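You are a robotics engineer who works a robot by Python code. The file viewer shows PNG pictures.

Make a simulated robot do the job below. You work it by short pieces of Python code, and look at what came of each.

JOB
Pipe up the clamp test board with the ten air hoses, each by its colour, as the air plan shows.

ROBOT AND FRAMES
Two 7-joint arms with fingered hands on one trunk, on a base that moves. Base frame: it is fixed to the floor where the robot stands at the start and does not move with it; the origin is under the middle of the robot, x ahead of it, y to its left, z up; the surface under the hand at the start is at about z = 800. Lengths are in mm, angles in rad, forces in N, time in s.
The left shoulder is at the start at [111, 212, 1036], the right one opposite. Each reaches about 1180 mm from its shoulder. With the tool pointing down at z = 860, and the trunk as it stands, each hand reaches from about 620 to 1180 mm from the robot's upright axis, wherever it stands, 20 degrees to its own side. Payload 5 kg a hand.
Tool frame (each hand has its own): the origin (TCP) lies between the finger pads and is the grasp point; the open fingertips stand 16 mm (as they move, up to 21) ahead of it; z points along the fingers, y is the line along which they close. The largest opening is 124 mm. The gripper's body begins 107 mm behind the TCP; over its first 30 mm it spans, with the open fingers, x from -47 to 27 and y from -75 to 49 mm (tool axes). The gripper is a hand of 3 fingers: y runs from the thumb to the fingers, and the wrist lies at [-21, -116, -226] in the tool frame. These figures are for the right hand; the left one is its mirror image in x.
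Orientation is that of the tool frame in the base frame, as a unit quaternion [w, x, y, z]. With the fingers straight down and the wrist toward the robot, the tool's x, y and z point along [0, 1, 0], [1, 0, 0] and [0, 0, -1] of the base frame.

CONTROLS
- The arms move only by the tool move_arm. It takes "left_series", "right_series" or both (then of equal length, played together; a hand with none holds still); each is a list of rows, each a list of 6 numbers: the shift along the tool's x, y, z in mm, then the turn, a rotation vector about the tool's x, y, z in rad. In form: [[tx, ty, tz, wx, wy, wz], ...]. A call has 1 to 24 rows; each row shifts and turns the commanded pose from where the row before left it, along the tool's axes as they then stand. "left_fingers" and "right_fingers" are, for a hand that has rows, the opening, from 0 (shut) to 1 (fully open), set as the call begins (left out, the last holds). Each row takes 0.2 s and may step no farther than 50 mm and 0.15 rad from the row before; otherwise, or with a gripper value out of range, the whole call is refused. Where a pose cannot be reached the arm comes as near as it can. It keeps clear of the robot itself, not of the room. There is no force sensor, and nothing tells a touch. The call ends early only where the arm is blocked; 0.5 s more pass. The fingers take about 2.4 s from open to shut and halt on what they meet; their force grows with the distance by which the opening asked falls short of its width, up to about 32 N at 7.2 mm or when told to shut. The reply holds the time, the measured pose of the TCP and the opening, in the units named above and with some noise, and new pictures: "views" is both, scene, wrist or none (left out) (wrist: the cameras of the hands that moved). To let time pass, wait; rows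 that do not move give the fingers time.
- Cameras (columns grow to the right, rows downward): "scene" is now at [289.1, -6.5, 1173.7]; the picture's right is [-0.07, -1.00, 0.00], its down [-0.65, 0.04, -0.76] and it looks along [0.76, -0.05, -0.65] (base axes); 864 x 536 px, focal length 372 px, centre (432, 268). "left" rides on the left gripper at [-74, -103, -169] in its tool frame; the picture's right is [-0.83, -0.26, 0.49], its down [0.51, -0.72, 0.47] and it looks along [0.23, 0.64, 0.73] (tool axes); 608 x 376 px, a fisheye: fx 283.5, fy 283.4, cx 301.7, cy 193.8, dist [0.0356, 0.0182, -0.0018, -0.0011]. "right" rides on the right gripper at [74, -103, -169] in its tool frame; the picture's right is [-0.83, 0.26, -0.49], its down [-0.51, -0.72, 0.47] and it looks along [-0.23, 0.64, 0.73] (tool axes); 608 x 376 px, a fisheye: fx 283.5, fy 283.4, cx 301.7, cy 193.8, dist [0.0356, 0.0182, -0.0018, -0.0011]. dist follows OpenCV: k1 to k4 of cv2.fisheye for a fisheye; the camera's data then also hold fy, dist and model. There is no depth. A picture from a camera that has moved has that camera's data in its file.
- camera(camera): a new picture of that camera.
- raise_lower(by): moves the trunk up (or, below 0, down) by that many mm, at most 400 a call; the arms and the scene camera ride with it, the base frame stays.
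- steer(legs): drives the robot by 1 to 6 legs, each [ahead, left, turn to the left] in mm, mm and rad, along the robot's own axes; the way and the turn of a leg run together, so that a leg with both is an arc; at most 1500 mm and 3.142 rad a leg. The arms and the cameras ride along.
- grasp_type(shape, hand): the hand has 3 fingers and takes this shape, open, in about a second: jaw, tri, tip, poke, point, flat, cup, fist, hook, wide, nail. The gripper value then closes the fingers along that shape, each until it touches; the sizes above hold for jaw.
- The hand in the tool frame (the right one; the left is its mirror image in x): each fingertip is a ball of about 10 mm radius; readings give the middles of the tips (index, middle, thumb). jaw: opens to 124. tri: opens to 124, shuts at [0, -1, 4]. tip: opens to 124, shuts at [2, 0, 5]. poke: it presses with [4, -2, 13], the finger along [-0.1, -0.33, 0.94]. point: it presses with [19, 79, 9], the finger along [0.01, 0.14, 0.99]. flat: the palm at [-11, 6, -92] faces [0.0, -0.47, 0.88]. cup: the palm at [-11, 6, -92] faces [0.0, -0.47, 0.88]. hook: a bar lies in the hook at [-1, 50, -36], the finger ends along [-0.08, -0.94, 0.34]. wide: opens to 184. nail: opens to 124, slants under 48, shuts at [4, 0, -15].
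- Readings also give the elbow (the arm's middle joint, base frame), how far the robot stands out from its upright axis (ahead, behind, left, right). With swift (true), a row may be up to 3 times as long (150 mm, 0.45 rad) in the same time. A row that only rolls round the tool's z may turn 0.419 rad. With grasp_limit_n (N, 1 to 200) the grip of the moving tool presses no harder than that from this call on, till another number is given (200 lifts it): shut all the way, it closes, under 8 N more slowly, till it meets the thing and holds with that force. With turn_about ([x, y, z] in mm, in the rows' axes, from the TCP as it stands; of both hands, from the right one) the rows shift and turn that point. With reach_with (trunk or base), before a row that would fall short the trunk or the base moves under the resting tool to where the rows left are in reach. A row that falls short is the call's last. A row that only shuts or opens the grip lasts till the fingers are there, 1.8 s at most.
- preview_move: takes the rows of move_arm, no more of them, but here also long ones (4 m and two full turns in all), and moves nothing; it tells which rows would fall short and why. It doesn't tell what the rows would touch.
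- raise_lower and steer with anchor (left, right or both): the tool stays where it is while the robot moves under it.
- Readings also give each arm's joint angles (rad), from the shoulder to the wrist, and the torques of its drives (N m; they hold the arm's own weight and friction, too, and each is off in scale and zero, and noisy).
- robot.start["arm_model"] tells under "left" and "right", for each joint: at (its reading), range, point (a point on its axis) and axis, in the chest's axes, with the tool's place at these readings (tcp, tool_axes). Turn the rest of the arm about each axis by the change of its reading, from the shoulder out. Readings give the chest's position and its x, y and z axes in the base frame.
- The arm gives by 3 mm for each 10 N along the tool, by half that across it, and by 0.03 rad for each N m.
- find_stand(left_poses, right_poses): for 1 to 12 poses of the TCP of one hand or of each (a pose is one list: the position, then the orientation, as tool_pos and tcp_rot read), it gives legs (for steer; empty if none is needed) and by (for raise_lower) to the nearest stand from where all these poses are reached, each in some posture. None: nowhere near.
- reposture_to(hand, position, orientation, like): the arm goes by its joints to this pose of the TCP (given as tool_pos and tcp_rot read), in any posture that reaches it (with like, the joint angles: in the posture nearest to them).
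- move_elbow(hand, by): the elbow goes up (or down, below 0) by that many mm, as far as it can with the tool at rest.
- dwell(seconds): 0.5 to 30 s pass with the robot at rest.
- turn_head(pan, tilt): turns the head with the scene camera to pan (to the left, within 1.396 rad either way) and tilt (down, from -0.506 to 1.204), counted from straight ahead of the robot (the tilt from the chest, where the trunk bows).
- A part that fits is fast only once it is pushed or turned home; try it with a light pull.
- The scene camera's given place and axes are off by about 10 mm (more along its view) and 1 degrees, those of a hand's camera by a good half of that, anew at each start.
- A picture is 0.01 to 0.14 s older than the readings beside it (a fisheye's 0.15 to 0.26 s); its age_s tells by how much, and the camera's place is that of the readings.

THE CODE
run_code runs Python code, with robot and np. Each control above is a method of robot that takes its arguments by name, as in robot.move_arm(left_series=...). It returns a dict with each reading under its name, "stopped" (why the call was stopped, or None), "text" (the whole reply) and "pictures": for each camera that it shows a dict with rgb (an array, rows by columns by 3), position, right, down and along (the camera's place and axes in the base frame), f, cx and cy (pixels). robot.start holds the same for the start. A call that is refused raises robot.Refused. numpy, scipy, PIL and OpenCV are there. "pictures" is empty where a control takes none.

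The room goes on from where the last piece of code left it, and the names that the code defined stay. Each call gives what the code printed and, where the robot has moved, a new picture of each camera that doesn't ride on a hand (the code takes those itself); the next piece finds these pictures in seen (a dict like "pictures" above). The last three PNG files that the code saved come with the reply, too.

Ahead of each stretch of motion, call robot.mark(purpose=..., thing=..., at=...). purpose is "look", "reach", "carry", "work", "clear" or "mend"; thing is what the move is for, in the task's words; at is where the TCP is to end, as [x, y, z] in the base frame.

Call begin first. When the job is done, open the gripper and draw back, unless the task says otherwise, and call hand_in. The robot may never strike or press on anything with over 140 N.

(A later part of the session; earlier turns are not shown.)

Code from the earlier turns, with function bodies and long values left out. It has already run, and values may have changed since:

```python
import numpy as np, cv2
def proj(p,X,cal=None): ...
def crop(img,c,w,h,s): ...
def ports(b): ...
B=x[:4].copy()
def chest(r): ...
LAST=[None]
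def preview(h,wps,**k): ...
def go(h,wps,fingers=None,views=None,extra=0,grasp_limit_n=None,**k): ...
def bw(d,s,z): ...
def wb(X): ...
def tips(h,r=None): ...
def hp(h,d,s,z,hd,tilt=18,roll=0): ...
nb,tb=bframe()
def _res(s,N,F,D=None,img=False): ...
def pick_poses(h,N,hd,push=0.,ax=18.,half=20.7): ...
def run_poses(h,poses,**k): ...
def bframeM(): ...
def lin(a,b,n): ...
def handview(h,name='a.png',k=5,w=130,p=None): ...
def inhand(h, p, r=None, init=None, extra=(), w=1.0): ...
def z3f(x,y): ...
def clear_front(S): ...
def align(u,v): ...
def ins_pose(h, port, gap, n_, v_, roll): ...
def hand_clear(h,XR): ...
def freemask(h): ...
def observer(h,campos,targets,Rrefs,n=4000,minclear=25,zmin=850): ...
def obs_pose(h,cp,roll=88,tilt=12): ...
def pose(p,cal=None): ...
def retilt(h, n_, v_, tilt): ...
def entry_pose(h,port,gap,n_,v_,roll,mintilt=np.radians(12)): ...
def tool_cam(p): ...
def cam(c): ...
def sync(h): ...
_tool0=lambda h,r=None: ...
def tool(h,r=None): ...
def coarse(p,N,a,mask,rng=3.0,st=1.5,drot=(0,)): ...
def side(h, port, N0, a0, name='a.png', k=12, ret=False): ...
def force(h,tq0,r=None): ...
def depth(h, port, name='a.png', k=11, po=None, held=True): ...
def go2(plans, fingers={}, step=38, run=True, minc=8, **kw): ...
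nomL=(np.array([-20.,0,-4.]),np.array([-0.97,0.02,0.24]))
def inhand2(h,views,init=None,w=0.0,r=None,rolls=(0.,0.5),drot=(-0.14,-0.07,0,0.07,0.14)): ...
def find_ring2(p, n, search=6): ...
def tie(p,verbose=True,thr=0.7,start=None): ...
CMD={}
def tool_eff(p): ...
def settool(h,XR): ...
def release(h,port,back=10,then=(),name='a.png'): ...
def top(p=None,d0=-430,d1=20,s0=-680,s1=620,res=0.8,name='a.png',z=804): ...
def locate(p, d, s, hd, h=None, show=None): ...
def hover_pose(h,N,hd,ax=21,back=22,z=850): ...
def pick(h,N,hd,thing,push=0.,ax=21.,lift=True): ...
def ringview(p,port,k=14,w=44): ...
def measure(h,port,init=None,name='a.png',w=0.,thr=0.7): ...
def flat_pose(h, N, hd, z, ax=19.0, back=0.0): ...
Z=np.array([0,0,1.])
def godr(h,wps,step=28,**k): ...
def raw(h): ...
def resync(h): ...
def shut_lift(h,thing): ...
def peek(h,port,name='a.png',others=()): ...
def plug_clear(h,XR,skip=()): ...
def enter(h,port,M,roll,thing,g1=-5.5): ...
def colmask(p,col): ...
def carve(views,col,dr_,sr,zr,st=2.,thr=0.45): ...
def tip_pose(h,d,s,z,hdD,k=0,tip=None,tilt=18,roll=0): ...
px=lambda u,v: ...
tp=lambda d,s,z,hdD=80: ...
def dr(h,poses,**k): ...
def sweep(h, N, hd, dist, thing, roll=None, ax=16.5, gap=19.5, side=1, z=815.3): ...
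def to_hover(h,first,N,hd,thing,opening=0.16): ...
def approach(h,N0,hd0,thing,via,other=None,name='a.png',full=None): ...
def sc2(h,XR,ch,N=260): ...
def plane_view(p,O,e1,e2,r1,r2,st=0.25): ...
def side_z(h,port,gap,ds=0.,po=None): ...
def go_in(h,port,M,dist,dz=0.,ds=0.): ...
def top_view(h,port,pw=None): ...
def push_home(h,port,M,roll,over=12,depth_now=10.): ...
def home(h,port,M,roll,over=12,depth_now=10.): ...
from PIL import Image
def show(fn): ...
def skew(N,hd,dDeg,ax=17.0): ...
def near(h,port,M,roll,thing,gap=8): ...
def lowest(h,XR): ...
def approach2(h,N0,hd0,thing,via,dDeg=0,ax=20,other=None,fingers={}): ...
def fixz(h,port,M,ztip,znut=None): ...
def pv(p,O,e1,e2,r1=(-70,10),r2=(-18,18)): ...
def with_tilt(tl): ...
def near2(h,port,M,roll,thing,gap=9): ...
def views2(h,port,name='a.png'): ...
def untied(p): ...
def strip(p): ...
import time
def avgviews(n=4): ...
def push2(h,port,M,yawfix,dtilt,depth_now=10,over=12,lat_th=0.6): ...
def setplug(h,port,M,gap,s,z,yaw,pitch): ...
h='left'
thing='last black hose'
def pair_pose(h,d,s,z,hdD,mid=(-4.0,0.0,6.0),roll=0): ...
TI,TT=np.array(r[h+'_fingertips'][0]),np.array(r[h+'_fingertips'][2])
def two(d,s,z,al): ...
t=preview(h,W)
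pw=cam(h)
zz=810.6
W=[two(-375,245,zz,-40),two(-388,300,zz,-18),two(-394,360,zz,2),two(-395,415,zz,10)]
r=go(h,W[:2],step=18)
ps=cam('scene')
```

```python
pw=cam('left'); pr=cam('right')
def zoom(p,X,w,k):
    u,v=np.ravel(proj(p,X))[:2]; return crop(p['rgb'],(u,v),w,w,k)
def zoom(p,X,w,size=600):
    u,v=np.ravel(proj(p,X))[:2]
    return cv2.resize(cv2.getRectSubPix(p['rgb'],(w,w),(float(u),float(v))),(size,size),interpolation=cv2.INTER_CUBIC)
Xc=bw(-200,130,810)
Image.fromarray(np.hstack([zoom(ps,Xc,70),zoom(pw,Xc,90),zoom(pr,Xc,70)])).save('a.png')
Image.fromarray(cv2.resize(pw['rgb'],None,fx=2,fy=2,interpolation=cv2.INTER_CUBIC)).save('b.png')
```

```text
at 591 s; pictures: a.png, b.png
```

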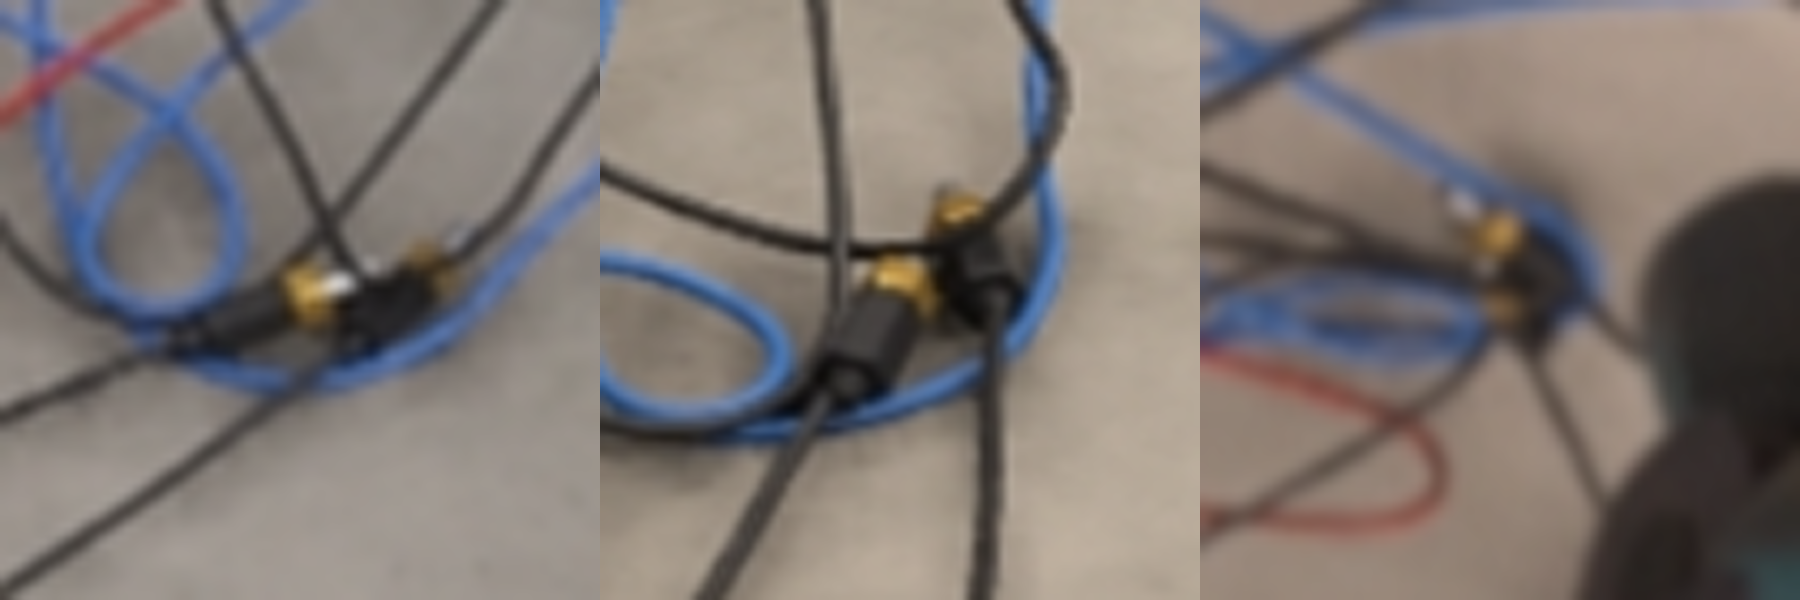

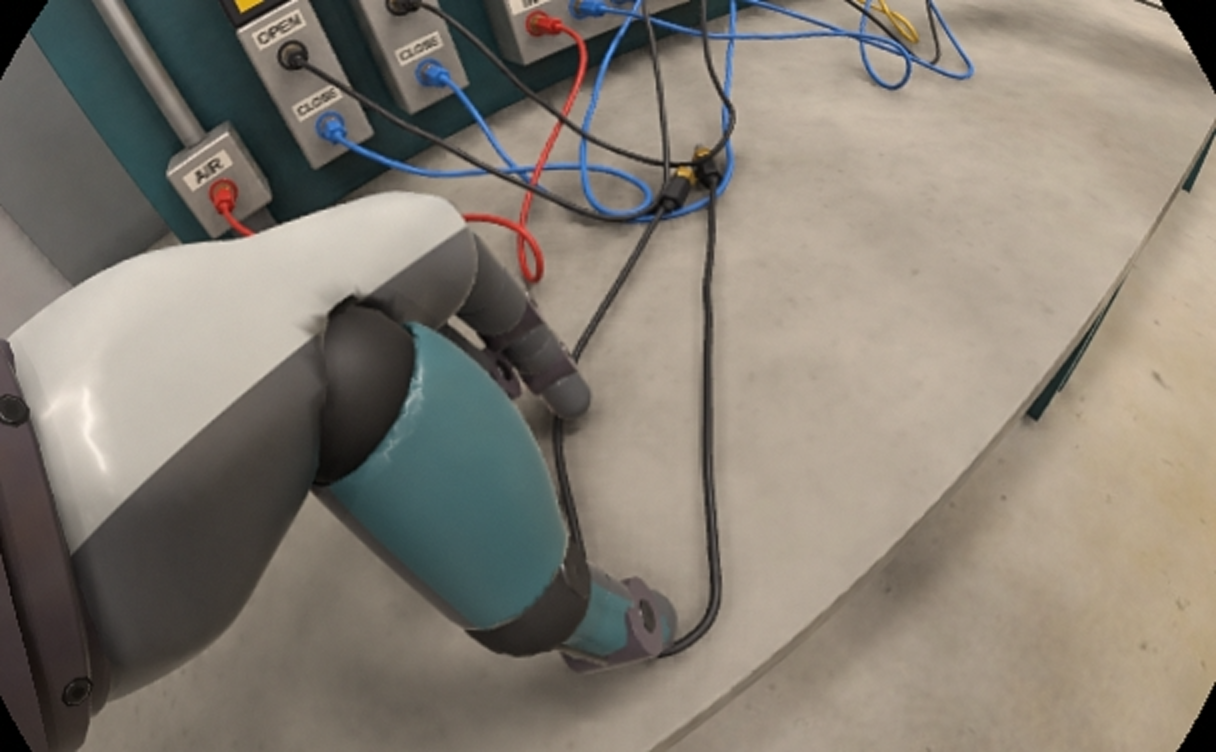

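```python
r=go(h,[two(-396,358,810.2,-4)],step=16)
print([wb(t).round(1) for t in tips(h,r)],r[h+'_fingertips'])
ps=cam('scene'); top(ps,-430,-120,-60,460,0.45,'b.png',z=803)
pw=cam('left'); Image.fromarray(cv2.resize(pw['rgb'],None,fx=2,fy=2,interpolation=cv2.INTER_CUBIC)).save('a.png')
```

```text
left at [488.71 219.75 814.74] err [1.  1.1 0.5] rot err 0.006 open 85.6 q [ 1.53  1.39 -1.27  2.09  1.1  -0.7   0.86] elbow [-23.1, 491.0, 1116.8]
[array([-292. ,  350.9,  810.3]), array([-346.1,  387.3,  865. ]), array([-400.4,  360.4,  811.4])] [[-0.5, 52.5, 4.8], [13.6, -4.2, -57.1], [0.6, -56.3, 3.4]]
at 593 s; pictures: scene, b.png, a.png
```

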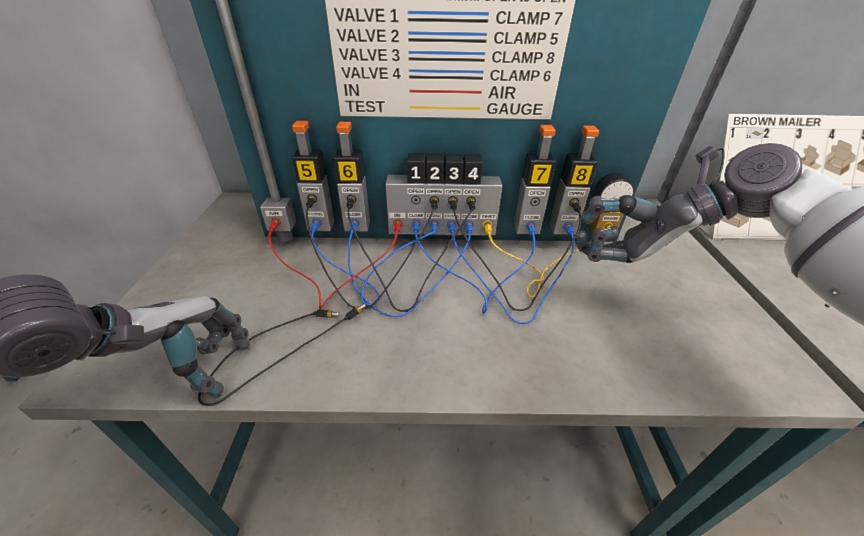

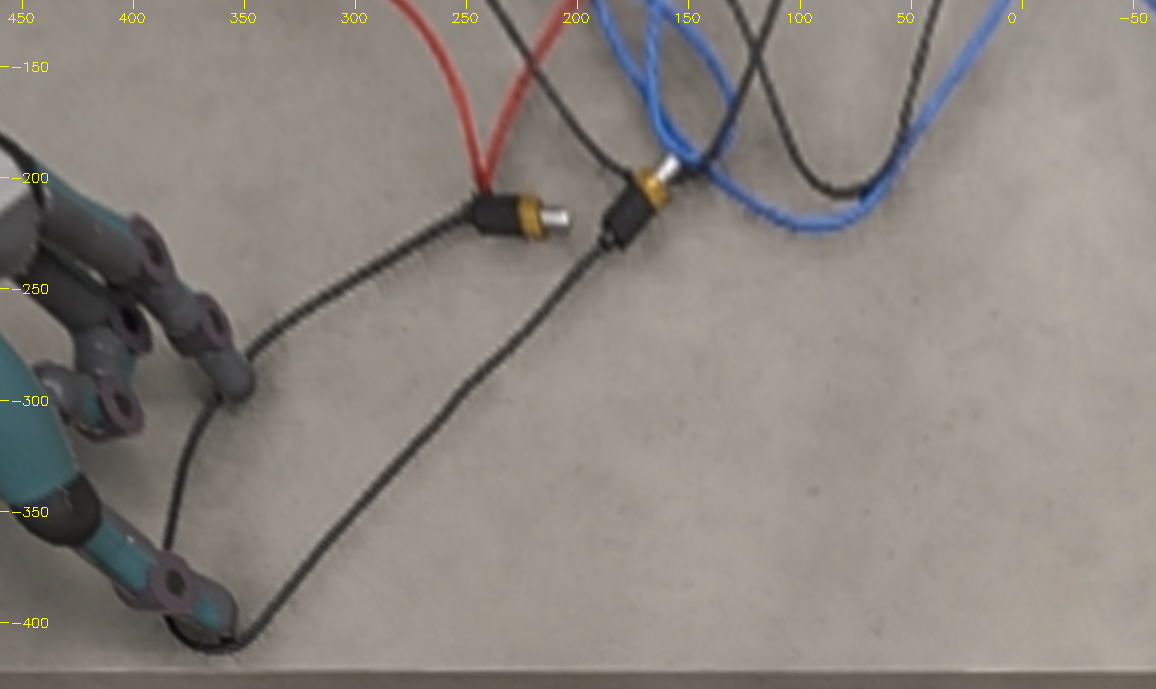

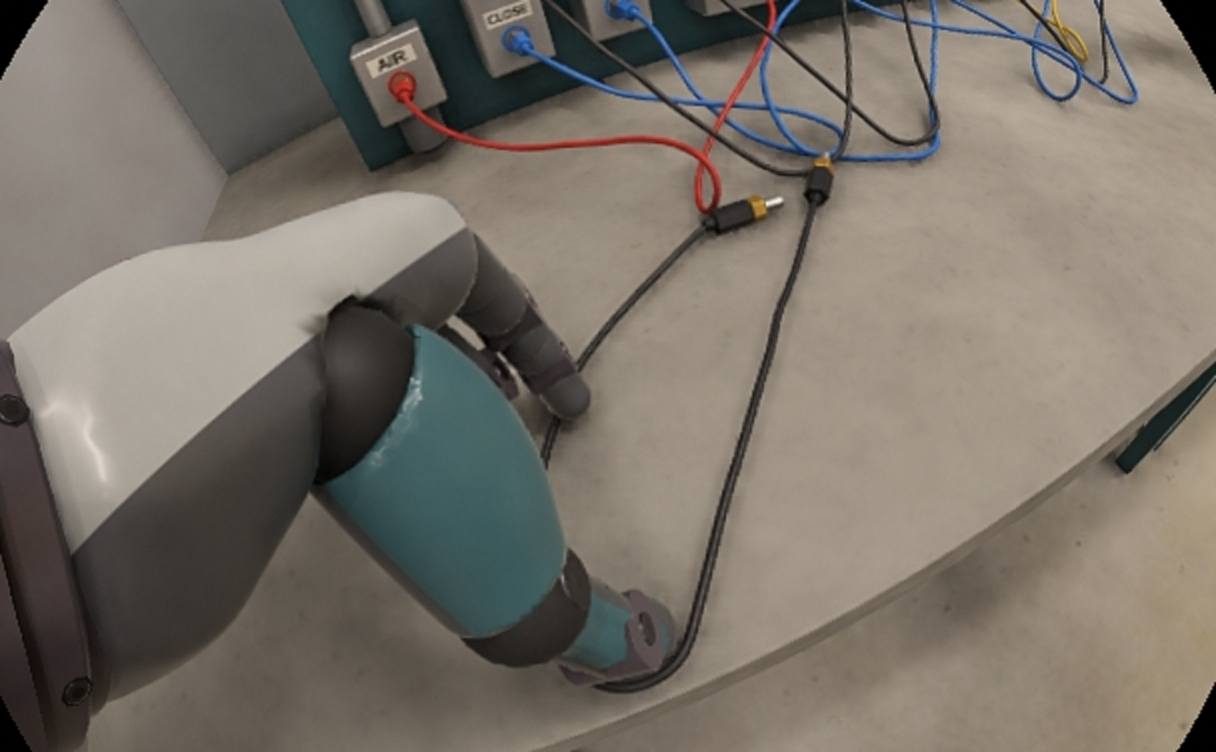

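```python
TT=np.array([0,-62.5,3.6]); TI=np.array([0,62.0,4.4])
W=[two(-392,385,811,-2),two(-395,440,811,2),two(-396,490,811,6)]
print(preview(h,W))
robot.mark(purpose='work',thing='last black hose, drawn out of the blue loop',at=W[-1][0].tolist())
r=go(h,W,step=18,fingers=0.85)
print([wb(t).round(1) for t in tips(h,r)],r[h+'_fingertips'])
ps=cam('scene'); top(ps,-430,-120,60,580,0.45,'b.png',z=803)
```

```text
every row is in reach
left fingertips at the last pose, as now bent (base frame): [[518.0, 370.0, 806.0], [463.0, 388.0, 861.0], [433.0, 346.0, 806.0]]
left at [475.32 359.71 813.18] err [-0.8 -0.9 -1.6] rot err 0.005 open 105.3 q [ 1.47  1.53 -1.24  1.94  1.25 -0.58  0.75] elbow [-74.3, 491.1, 1152.4]
[array([-269.9,  502.5,  810.1]), array([-343.1,  525.8,  863. ]), array([-405.8,  490.6,  810.2])] [[-0.1, 65.2, 4.0], [12.5, -4.6, -56.6], [1.7, -71.2, 1.8]]
at 596 s; pictures: scene, b.png
```

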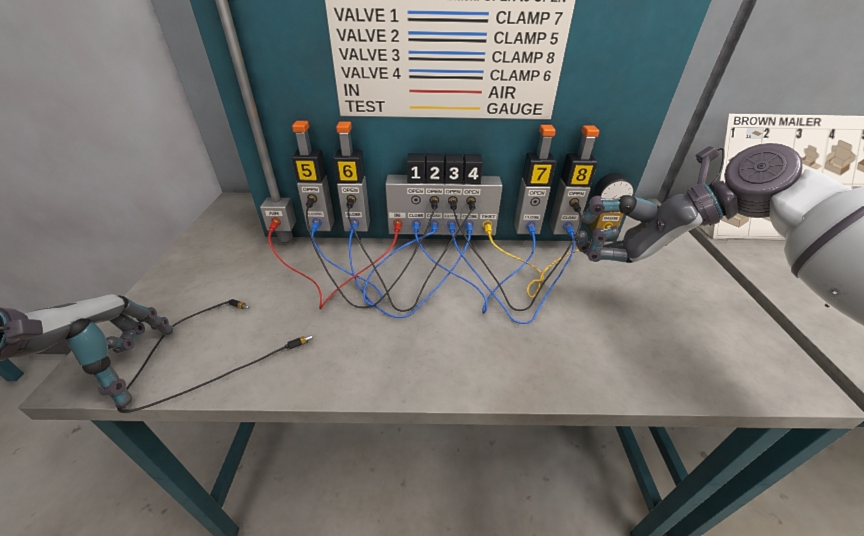

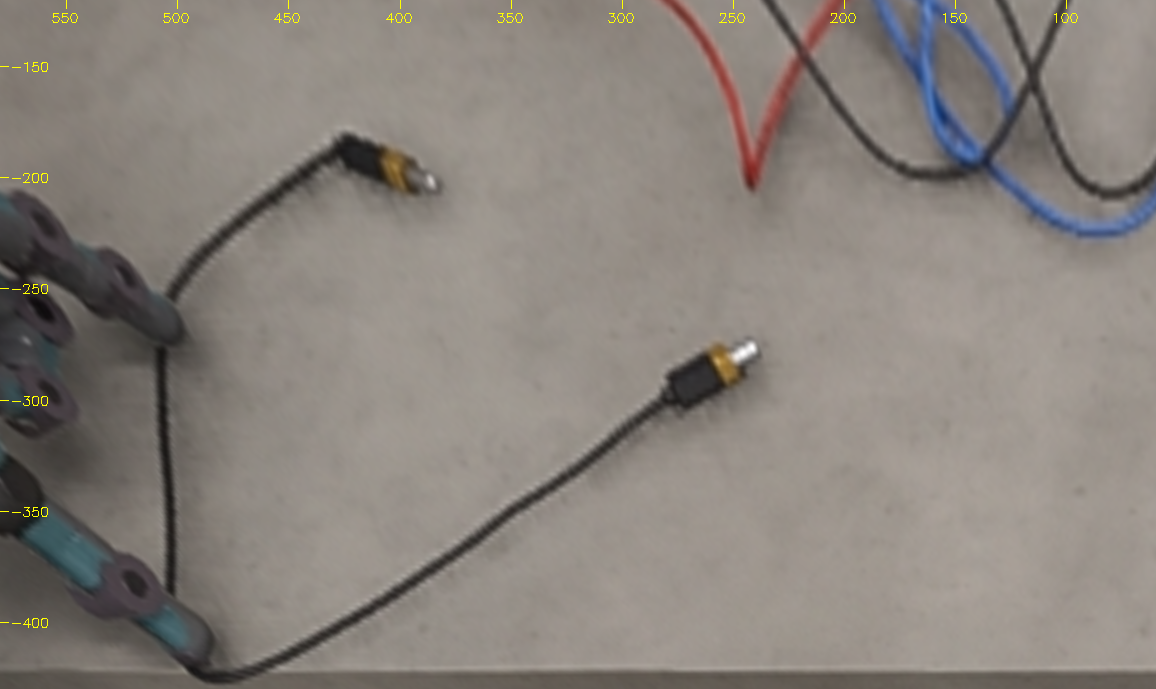

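```python
X,R=tool(h); U=(X+45*Z-4*tb+8*nb,R)
robot.mark(purpose='clear',thing='last black hose',at=U[0].tolist())
r=go(h,[U],step=20)
ps=cam('scene'); top(ps,-450,-100,60,580,0.45,'b.png',z=804)
Ca,hCa=locate(ps,-199,393,-112); Cb,hCb=locate(ps,-281,248,-65)
```

```text
left at [484.34 358.3  856.87] err [ 0.5  1.3 -1.3] rot err 0.006 open 105.2 q [ 1.51  1.53 -1.18  1.96  1.31 -0.67  0.73] elbow [-76.8, 492.6, 1156.6]
plug at [-201.4  393.9  806. ] heading -113.6 cost 1.35
plug at [-283.8  248.7  806. ] heading -59.3 cost 1.07
at 597 s; pictures: scene, b.png
```

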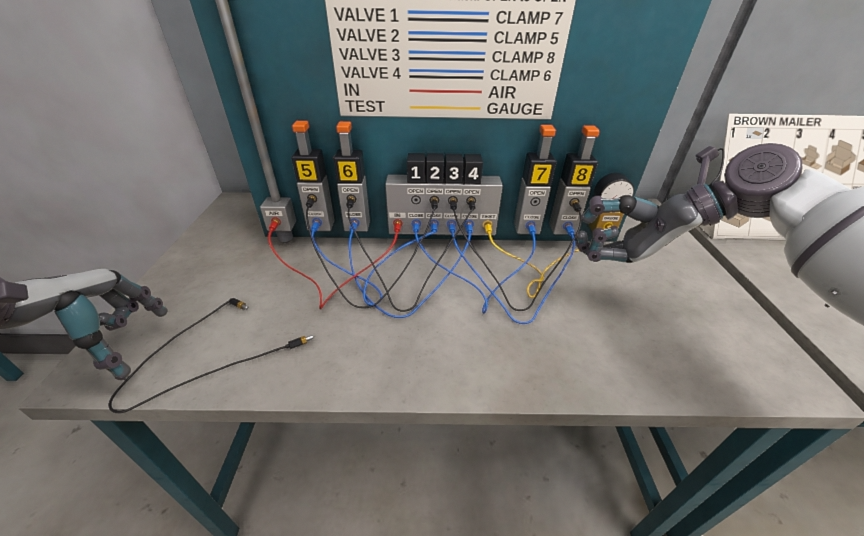

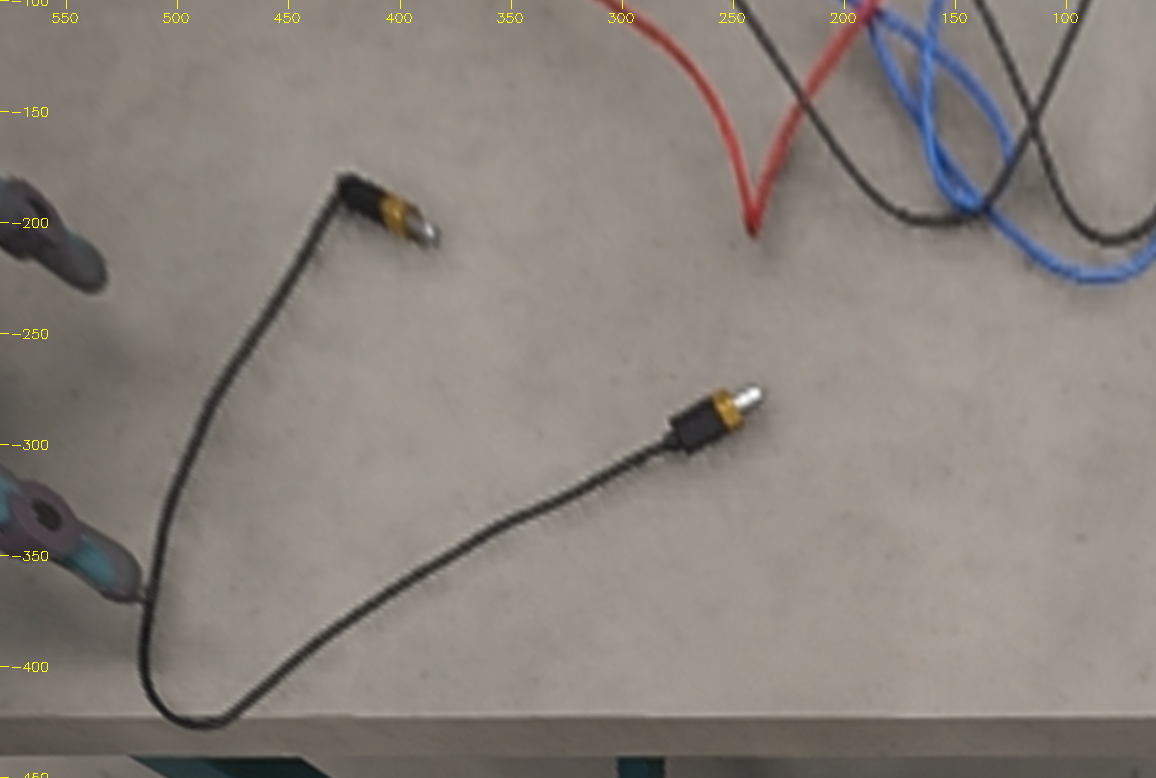

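```python
h='left'; thing='last black hose, first plug'
N,hd,p=approach2(h,Ca,hCa,thing,[hp(h,-255,470,880,-102,18,0)],dDeg=5,ax=19.5,fingers={h:0.16})
print(LAST[0][h+'_opening'],LAST[0][h+'_fingertips'])
```

```text
left rows 6 clear board/parts/bench [165. 120.  39.]
between arms 655
left err [ 2.6 -1.1 -1.7] q [ 1.63  1.15 -1.2   1.54  1.58 -0.78  0.18] open 27.3
left no rings
plug at [-202.2  395.7  806. ] heading -117.9 cost 0.61
27.3 [[-4.5, 20.8, -14.2], [12.8, -4.0, -55.7], [-3.4, -23.6, -15.3]]
at 599 s; pictures: scene, a.png, b.png
```

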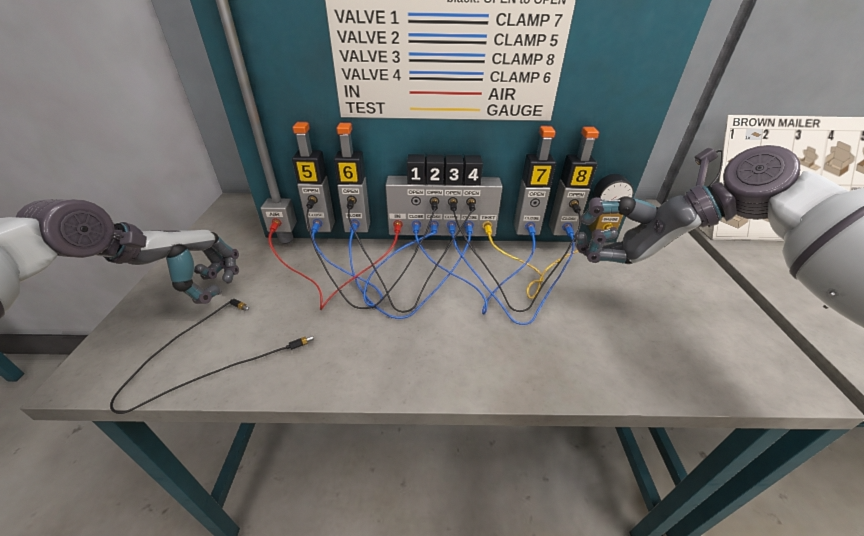

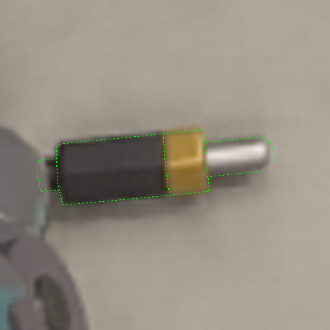

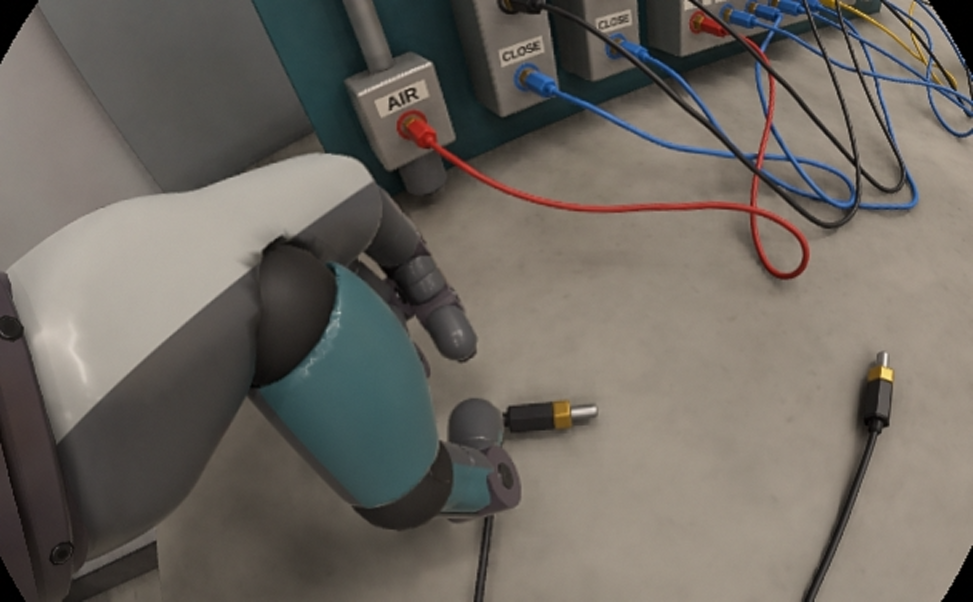

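```python
N2,hd2=skew(N,hd,8,ax=19)
r=pick(h,N2,hd2,thing)
handview(h)
```

```text
shut: open 9.6 tips [-5.7, 14.4, -15.3] [-3.5, -15.9, -16.8]
lifted: open 7.1
at 603 s; pictures: scene, a.png
```

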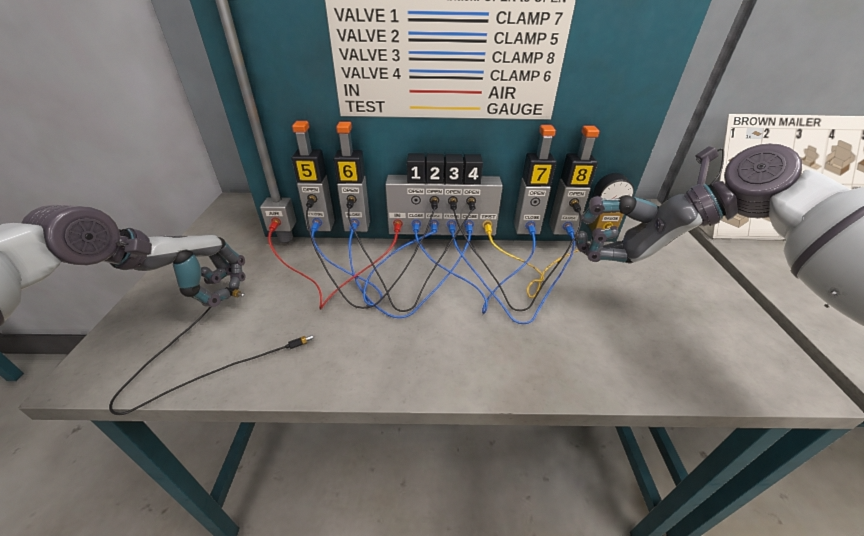

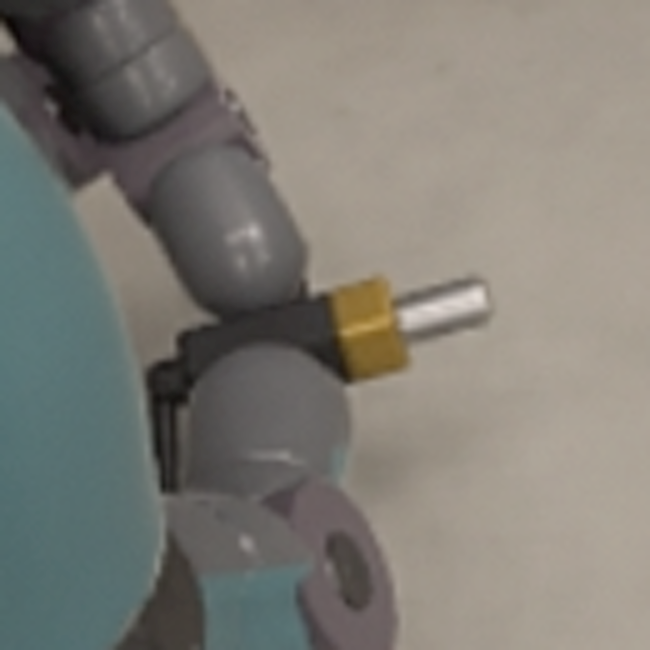

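```python
port='1O'; roll=-43; P=ports(B)[port]
E=ins_pose(h,port,28,*nomL,roll)
robot.mark(purpose='carry',thing=thing+' to valve 1 OPEN',at=E[0].tolist())
r=go2({h:[hp(h,-190,365,910,-85,18,-6),hp(h,-185,230,955,-42,18,-24),hp(h,-140,95,948,-8,18,-40),E]},grasp_limit_n=18)
if r:
    M=measure(h,port)
    pw,po=views2(h,port,'b.png')
    ps=cam('scene'); top(ps,-450,-100,60,580,0.6,'c.png',z=804)
```

```text
left rows 19 clear board/parts/bench [58. 47. 47.]
between arms 271
left err [-0.4  0.6 -3.1] q [ 1.88  0.4  -1.17  1.27  1.18 -1.58  2.48] open 5.6
in hand: nut [-20.5   0.3  -2.9] axis [-0.97 -0.06  0.24] seat [-4.5  1.4 -6.9] roll 9 cost 5.69 | yaw -3.8 pitch 2.6 | one-view tip off [-0.1  0.4  1.2]
  rings ['1O'] 1 tip from 1O [-27.6  -0.8  -3.5]
rings 1 1 cams [ -34.   96. 1123.] [-124. -399. 1084.]
at 607 s; pictures: scene, a.png, b.png, c.png
```

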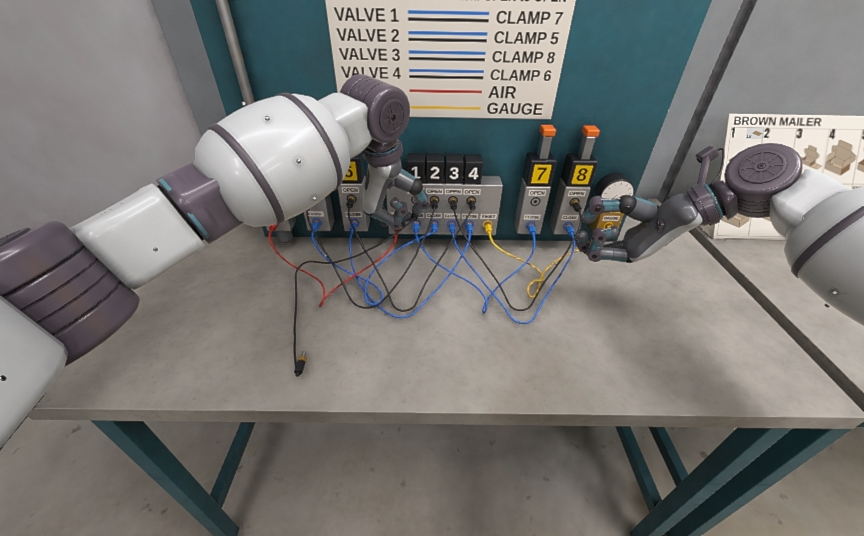

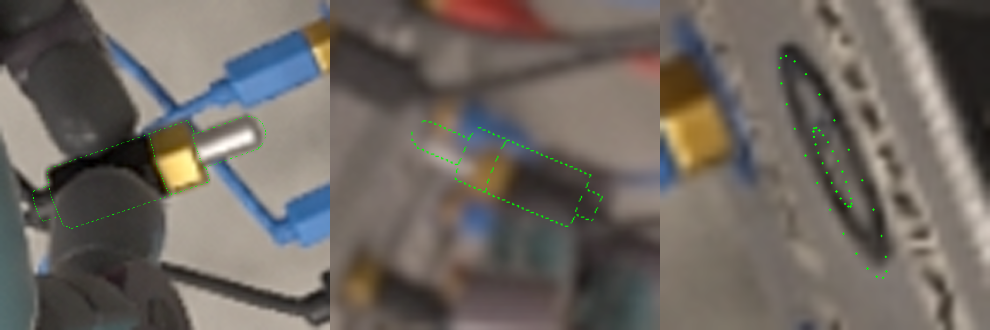

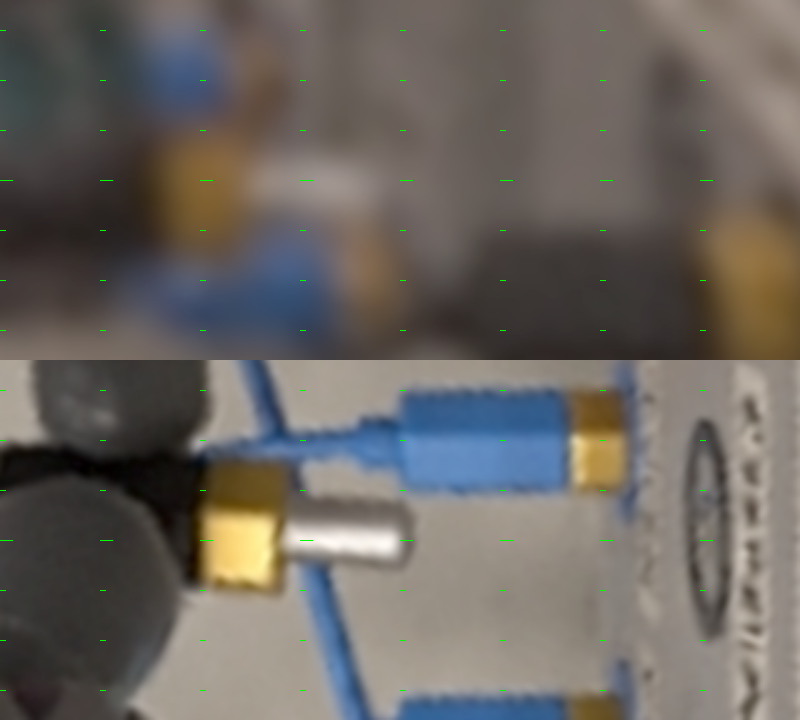

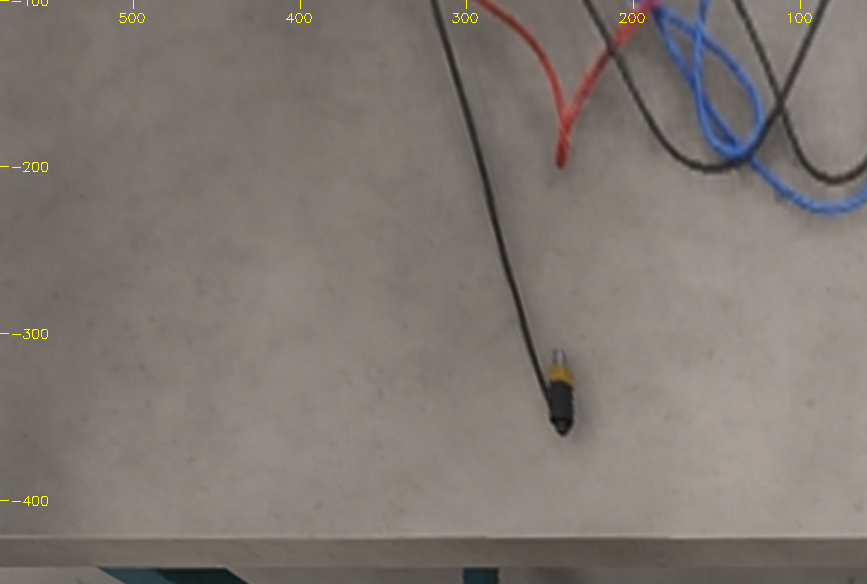

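```python
pw,po=near2(h,port,M,roll,thing,gap=6)
Image.fromarray(pv(po,P,nb,Z,(-50,40),(-35,25))).save('b.png')
```

```text
rings 0 1 cams [  -7.   96. 1125.] [-124. -399. 1084.]
at 608 s; pictures: scene, a.png, b.png
```

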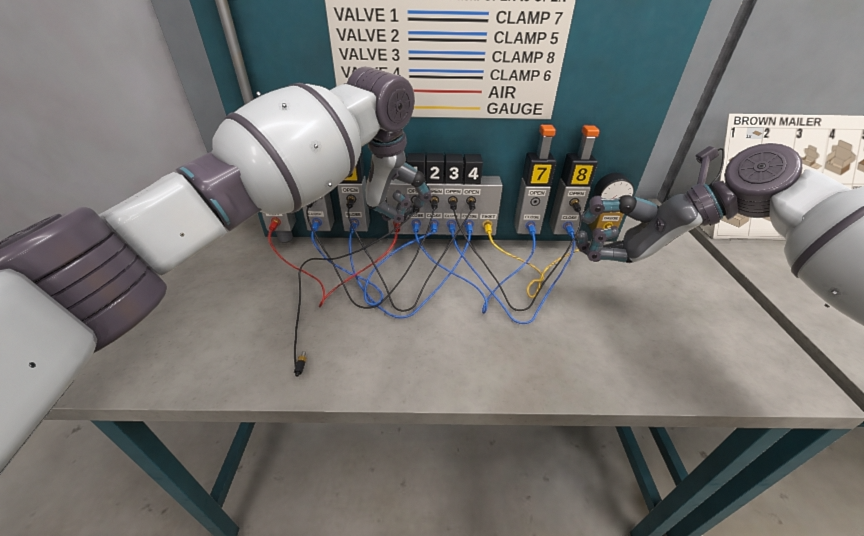

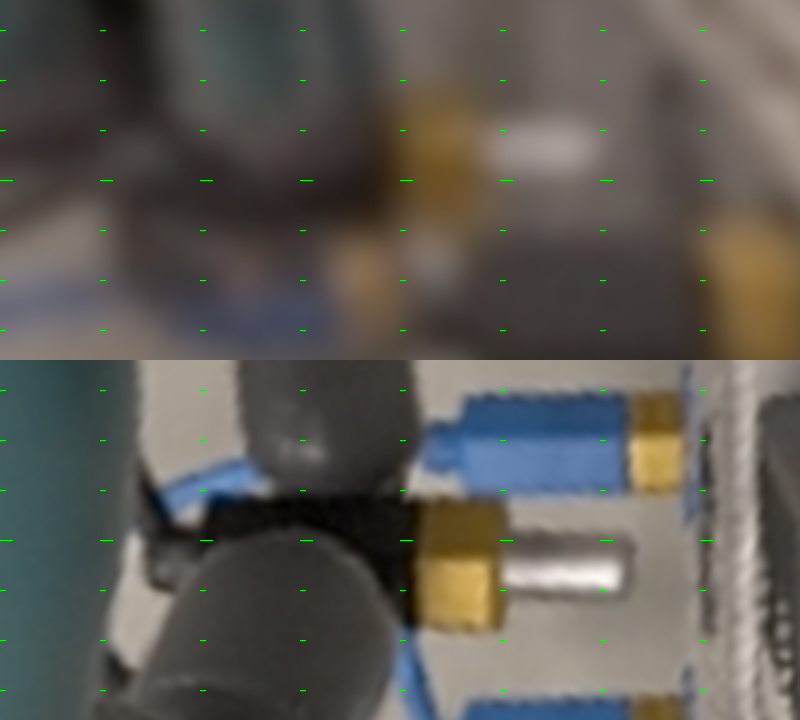

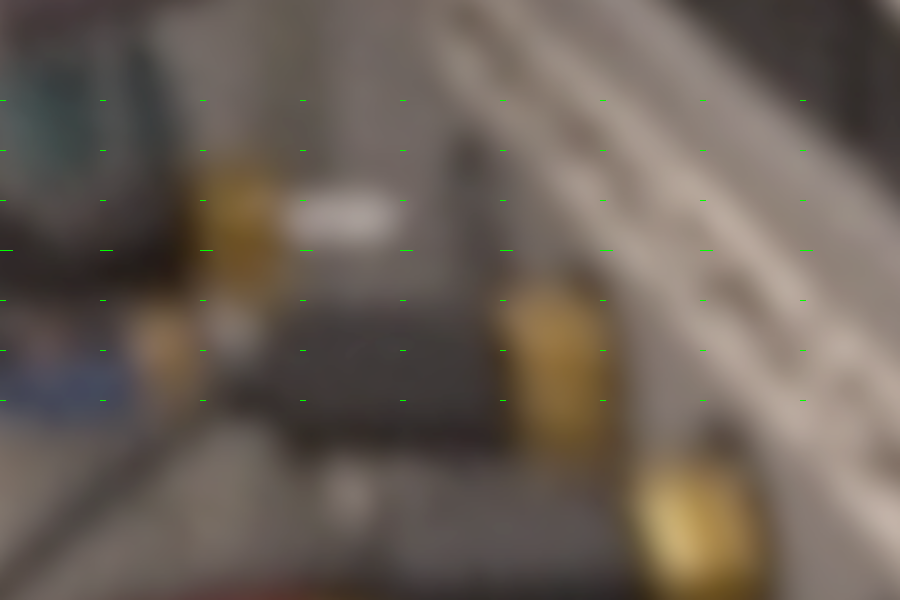

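```python
X,R=CMD[h]
dr(h,lin(CMD[h],(X+3.2*tb-1.8*Z+4*nb,R),2)); time.sleep(0.3)
pw,po=views2(h,port)
Image.fromarray(pv(po,P,nb,Z,(-50,40),(-35,25))).save('b.png')
```

```text
rings 0 1 cams [  -3.   99. 1124.] [-124. -399. 1084.]
at 609 s; pictures: scene, a.png, b.png
```

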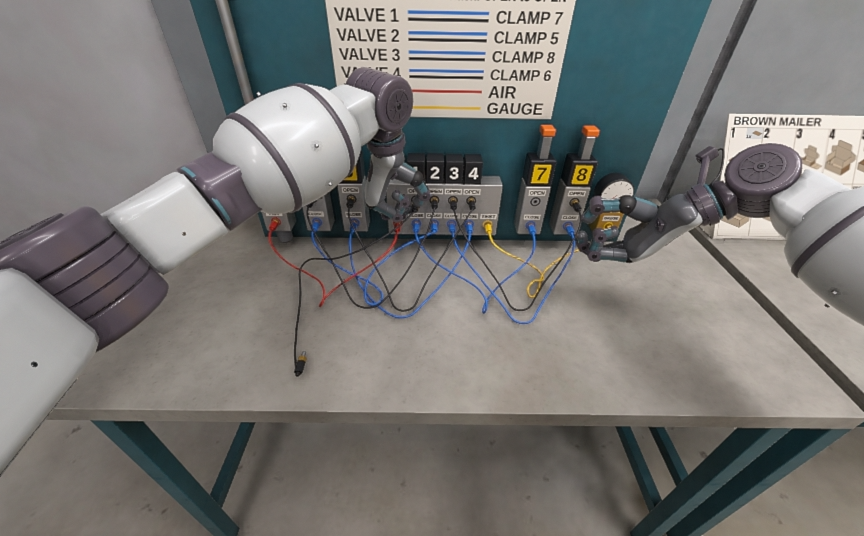

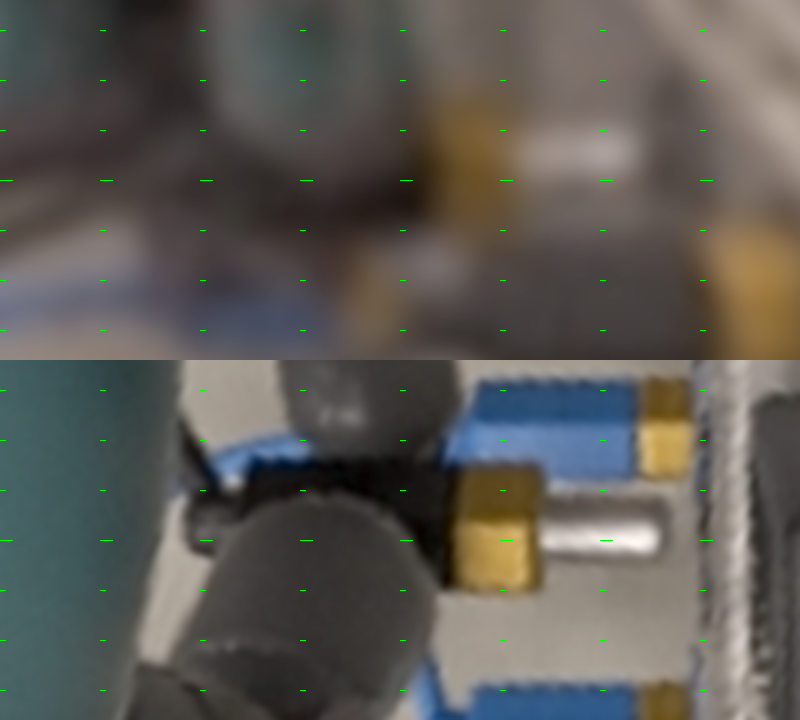

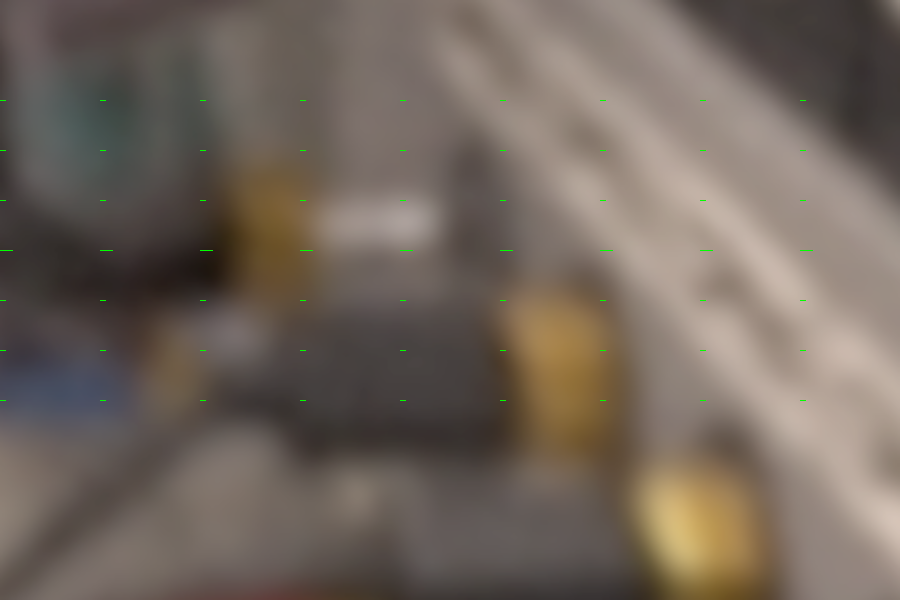

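```python
X,R=CMD[h]; dv=0.5*tb-0.5*Z
robot.mark(purpose='work',thing=thing+' into '+port,at=(X+dv+8.5*nb).tolist())
dr(h,[(X+dv+1.0*nb,R),(X+dv+5*nb,R),(X+dv+8.5*nb,R)])
print(force(h,M['tq']).round(1))
pw,po=views2(h,port)
```

```text
[1.8 0.4 0.8]
rings 0 1 cams [   5.   99. 1124.] [-124. -399. 1084.]
at 610 s; pictures: scene, a.png
```

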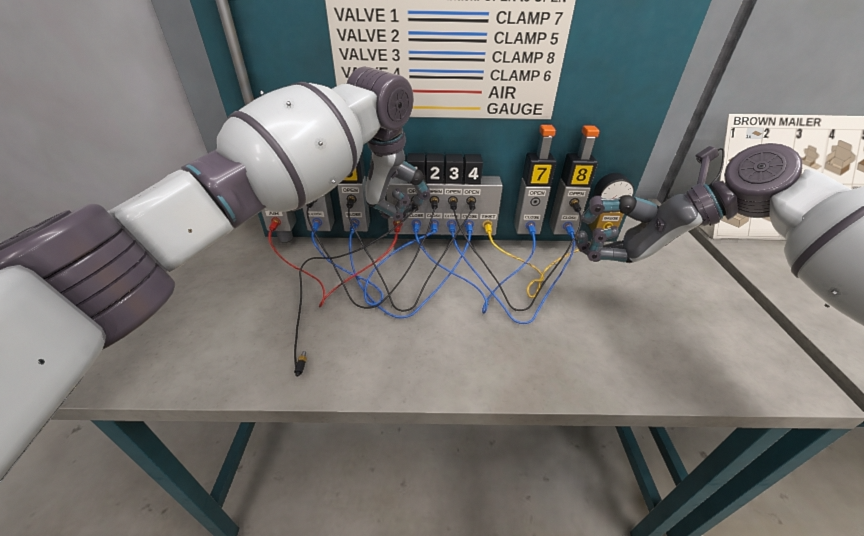

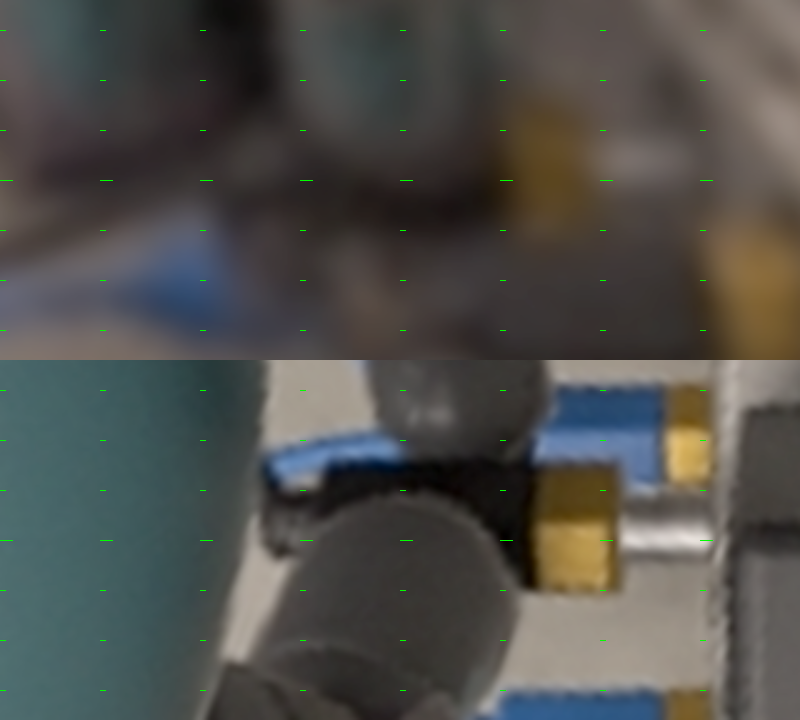

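```python
F,d=home(h,port,M,roll,over=12,depth_now=9.8)
pw,po=views2(h,port,'b.png')
Image.fromarray(pv(po,P,nb,Z,(-50,40),(-35,25))).save('c.png')
```

```text
offset [ 0.8  3.7 -2.3]
half way: F [9.8 0.4 1.3]
pushed: F [21.3 -1.3  2.2] tips [-4.1, 13.3, -14.5] [1.1, -12.7, -16.9]
  depth: nut 15.0 mm before the face, pitch -3, cost 1.38
rings 0 1 cams [  18.   97. 1126.] [-127. -398. 1086.]
at 612 s; pictures: scene, a.png, b.png, c.png
```

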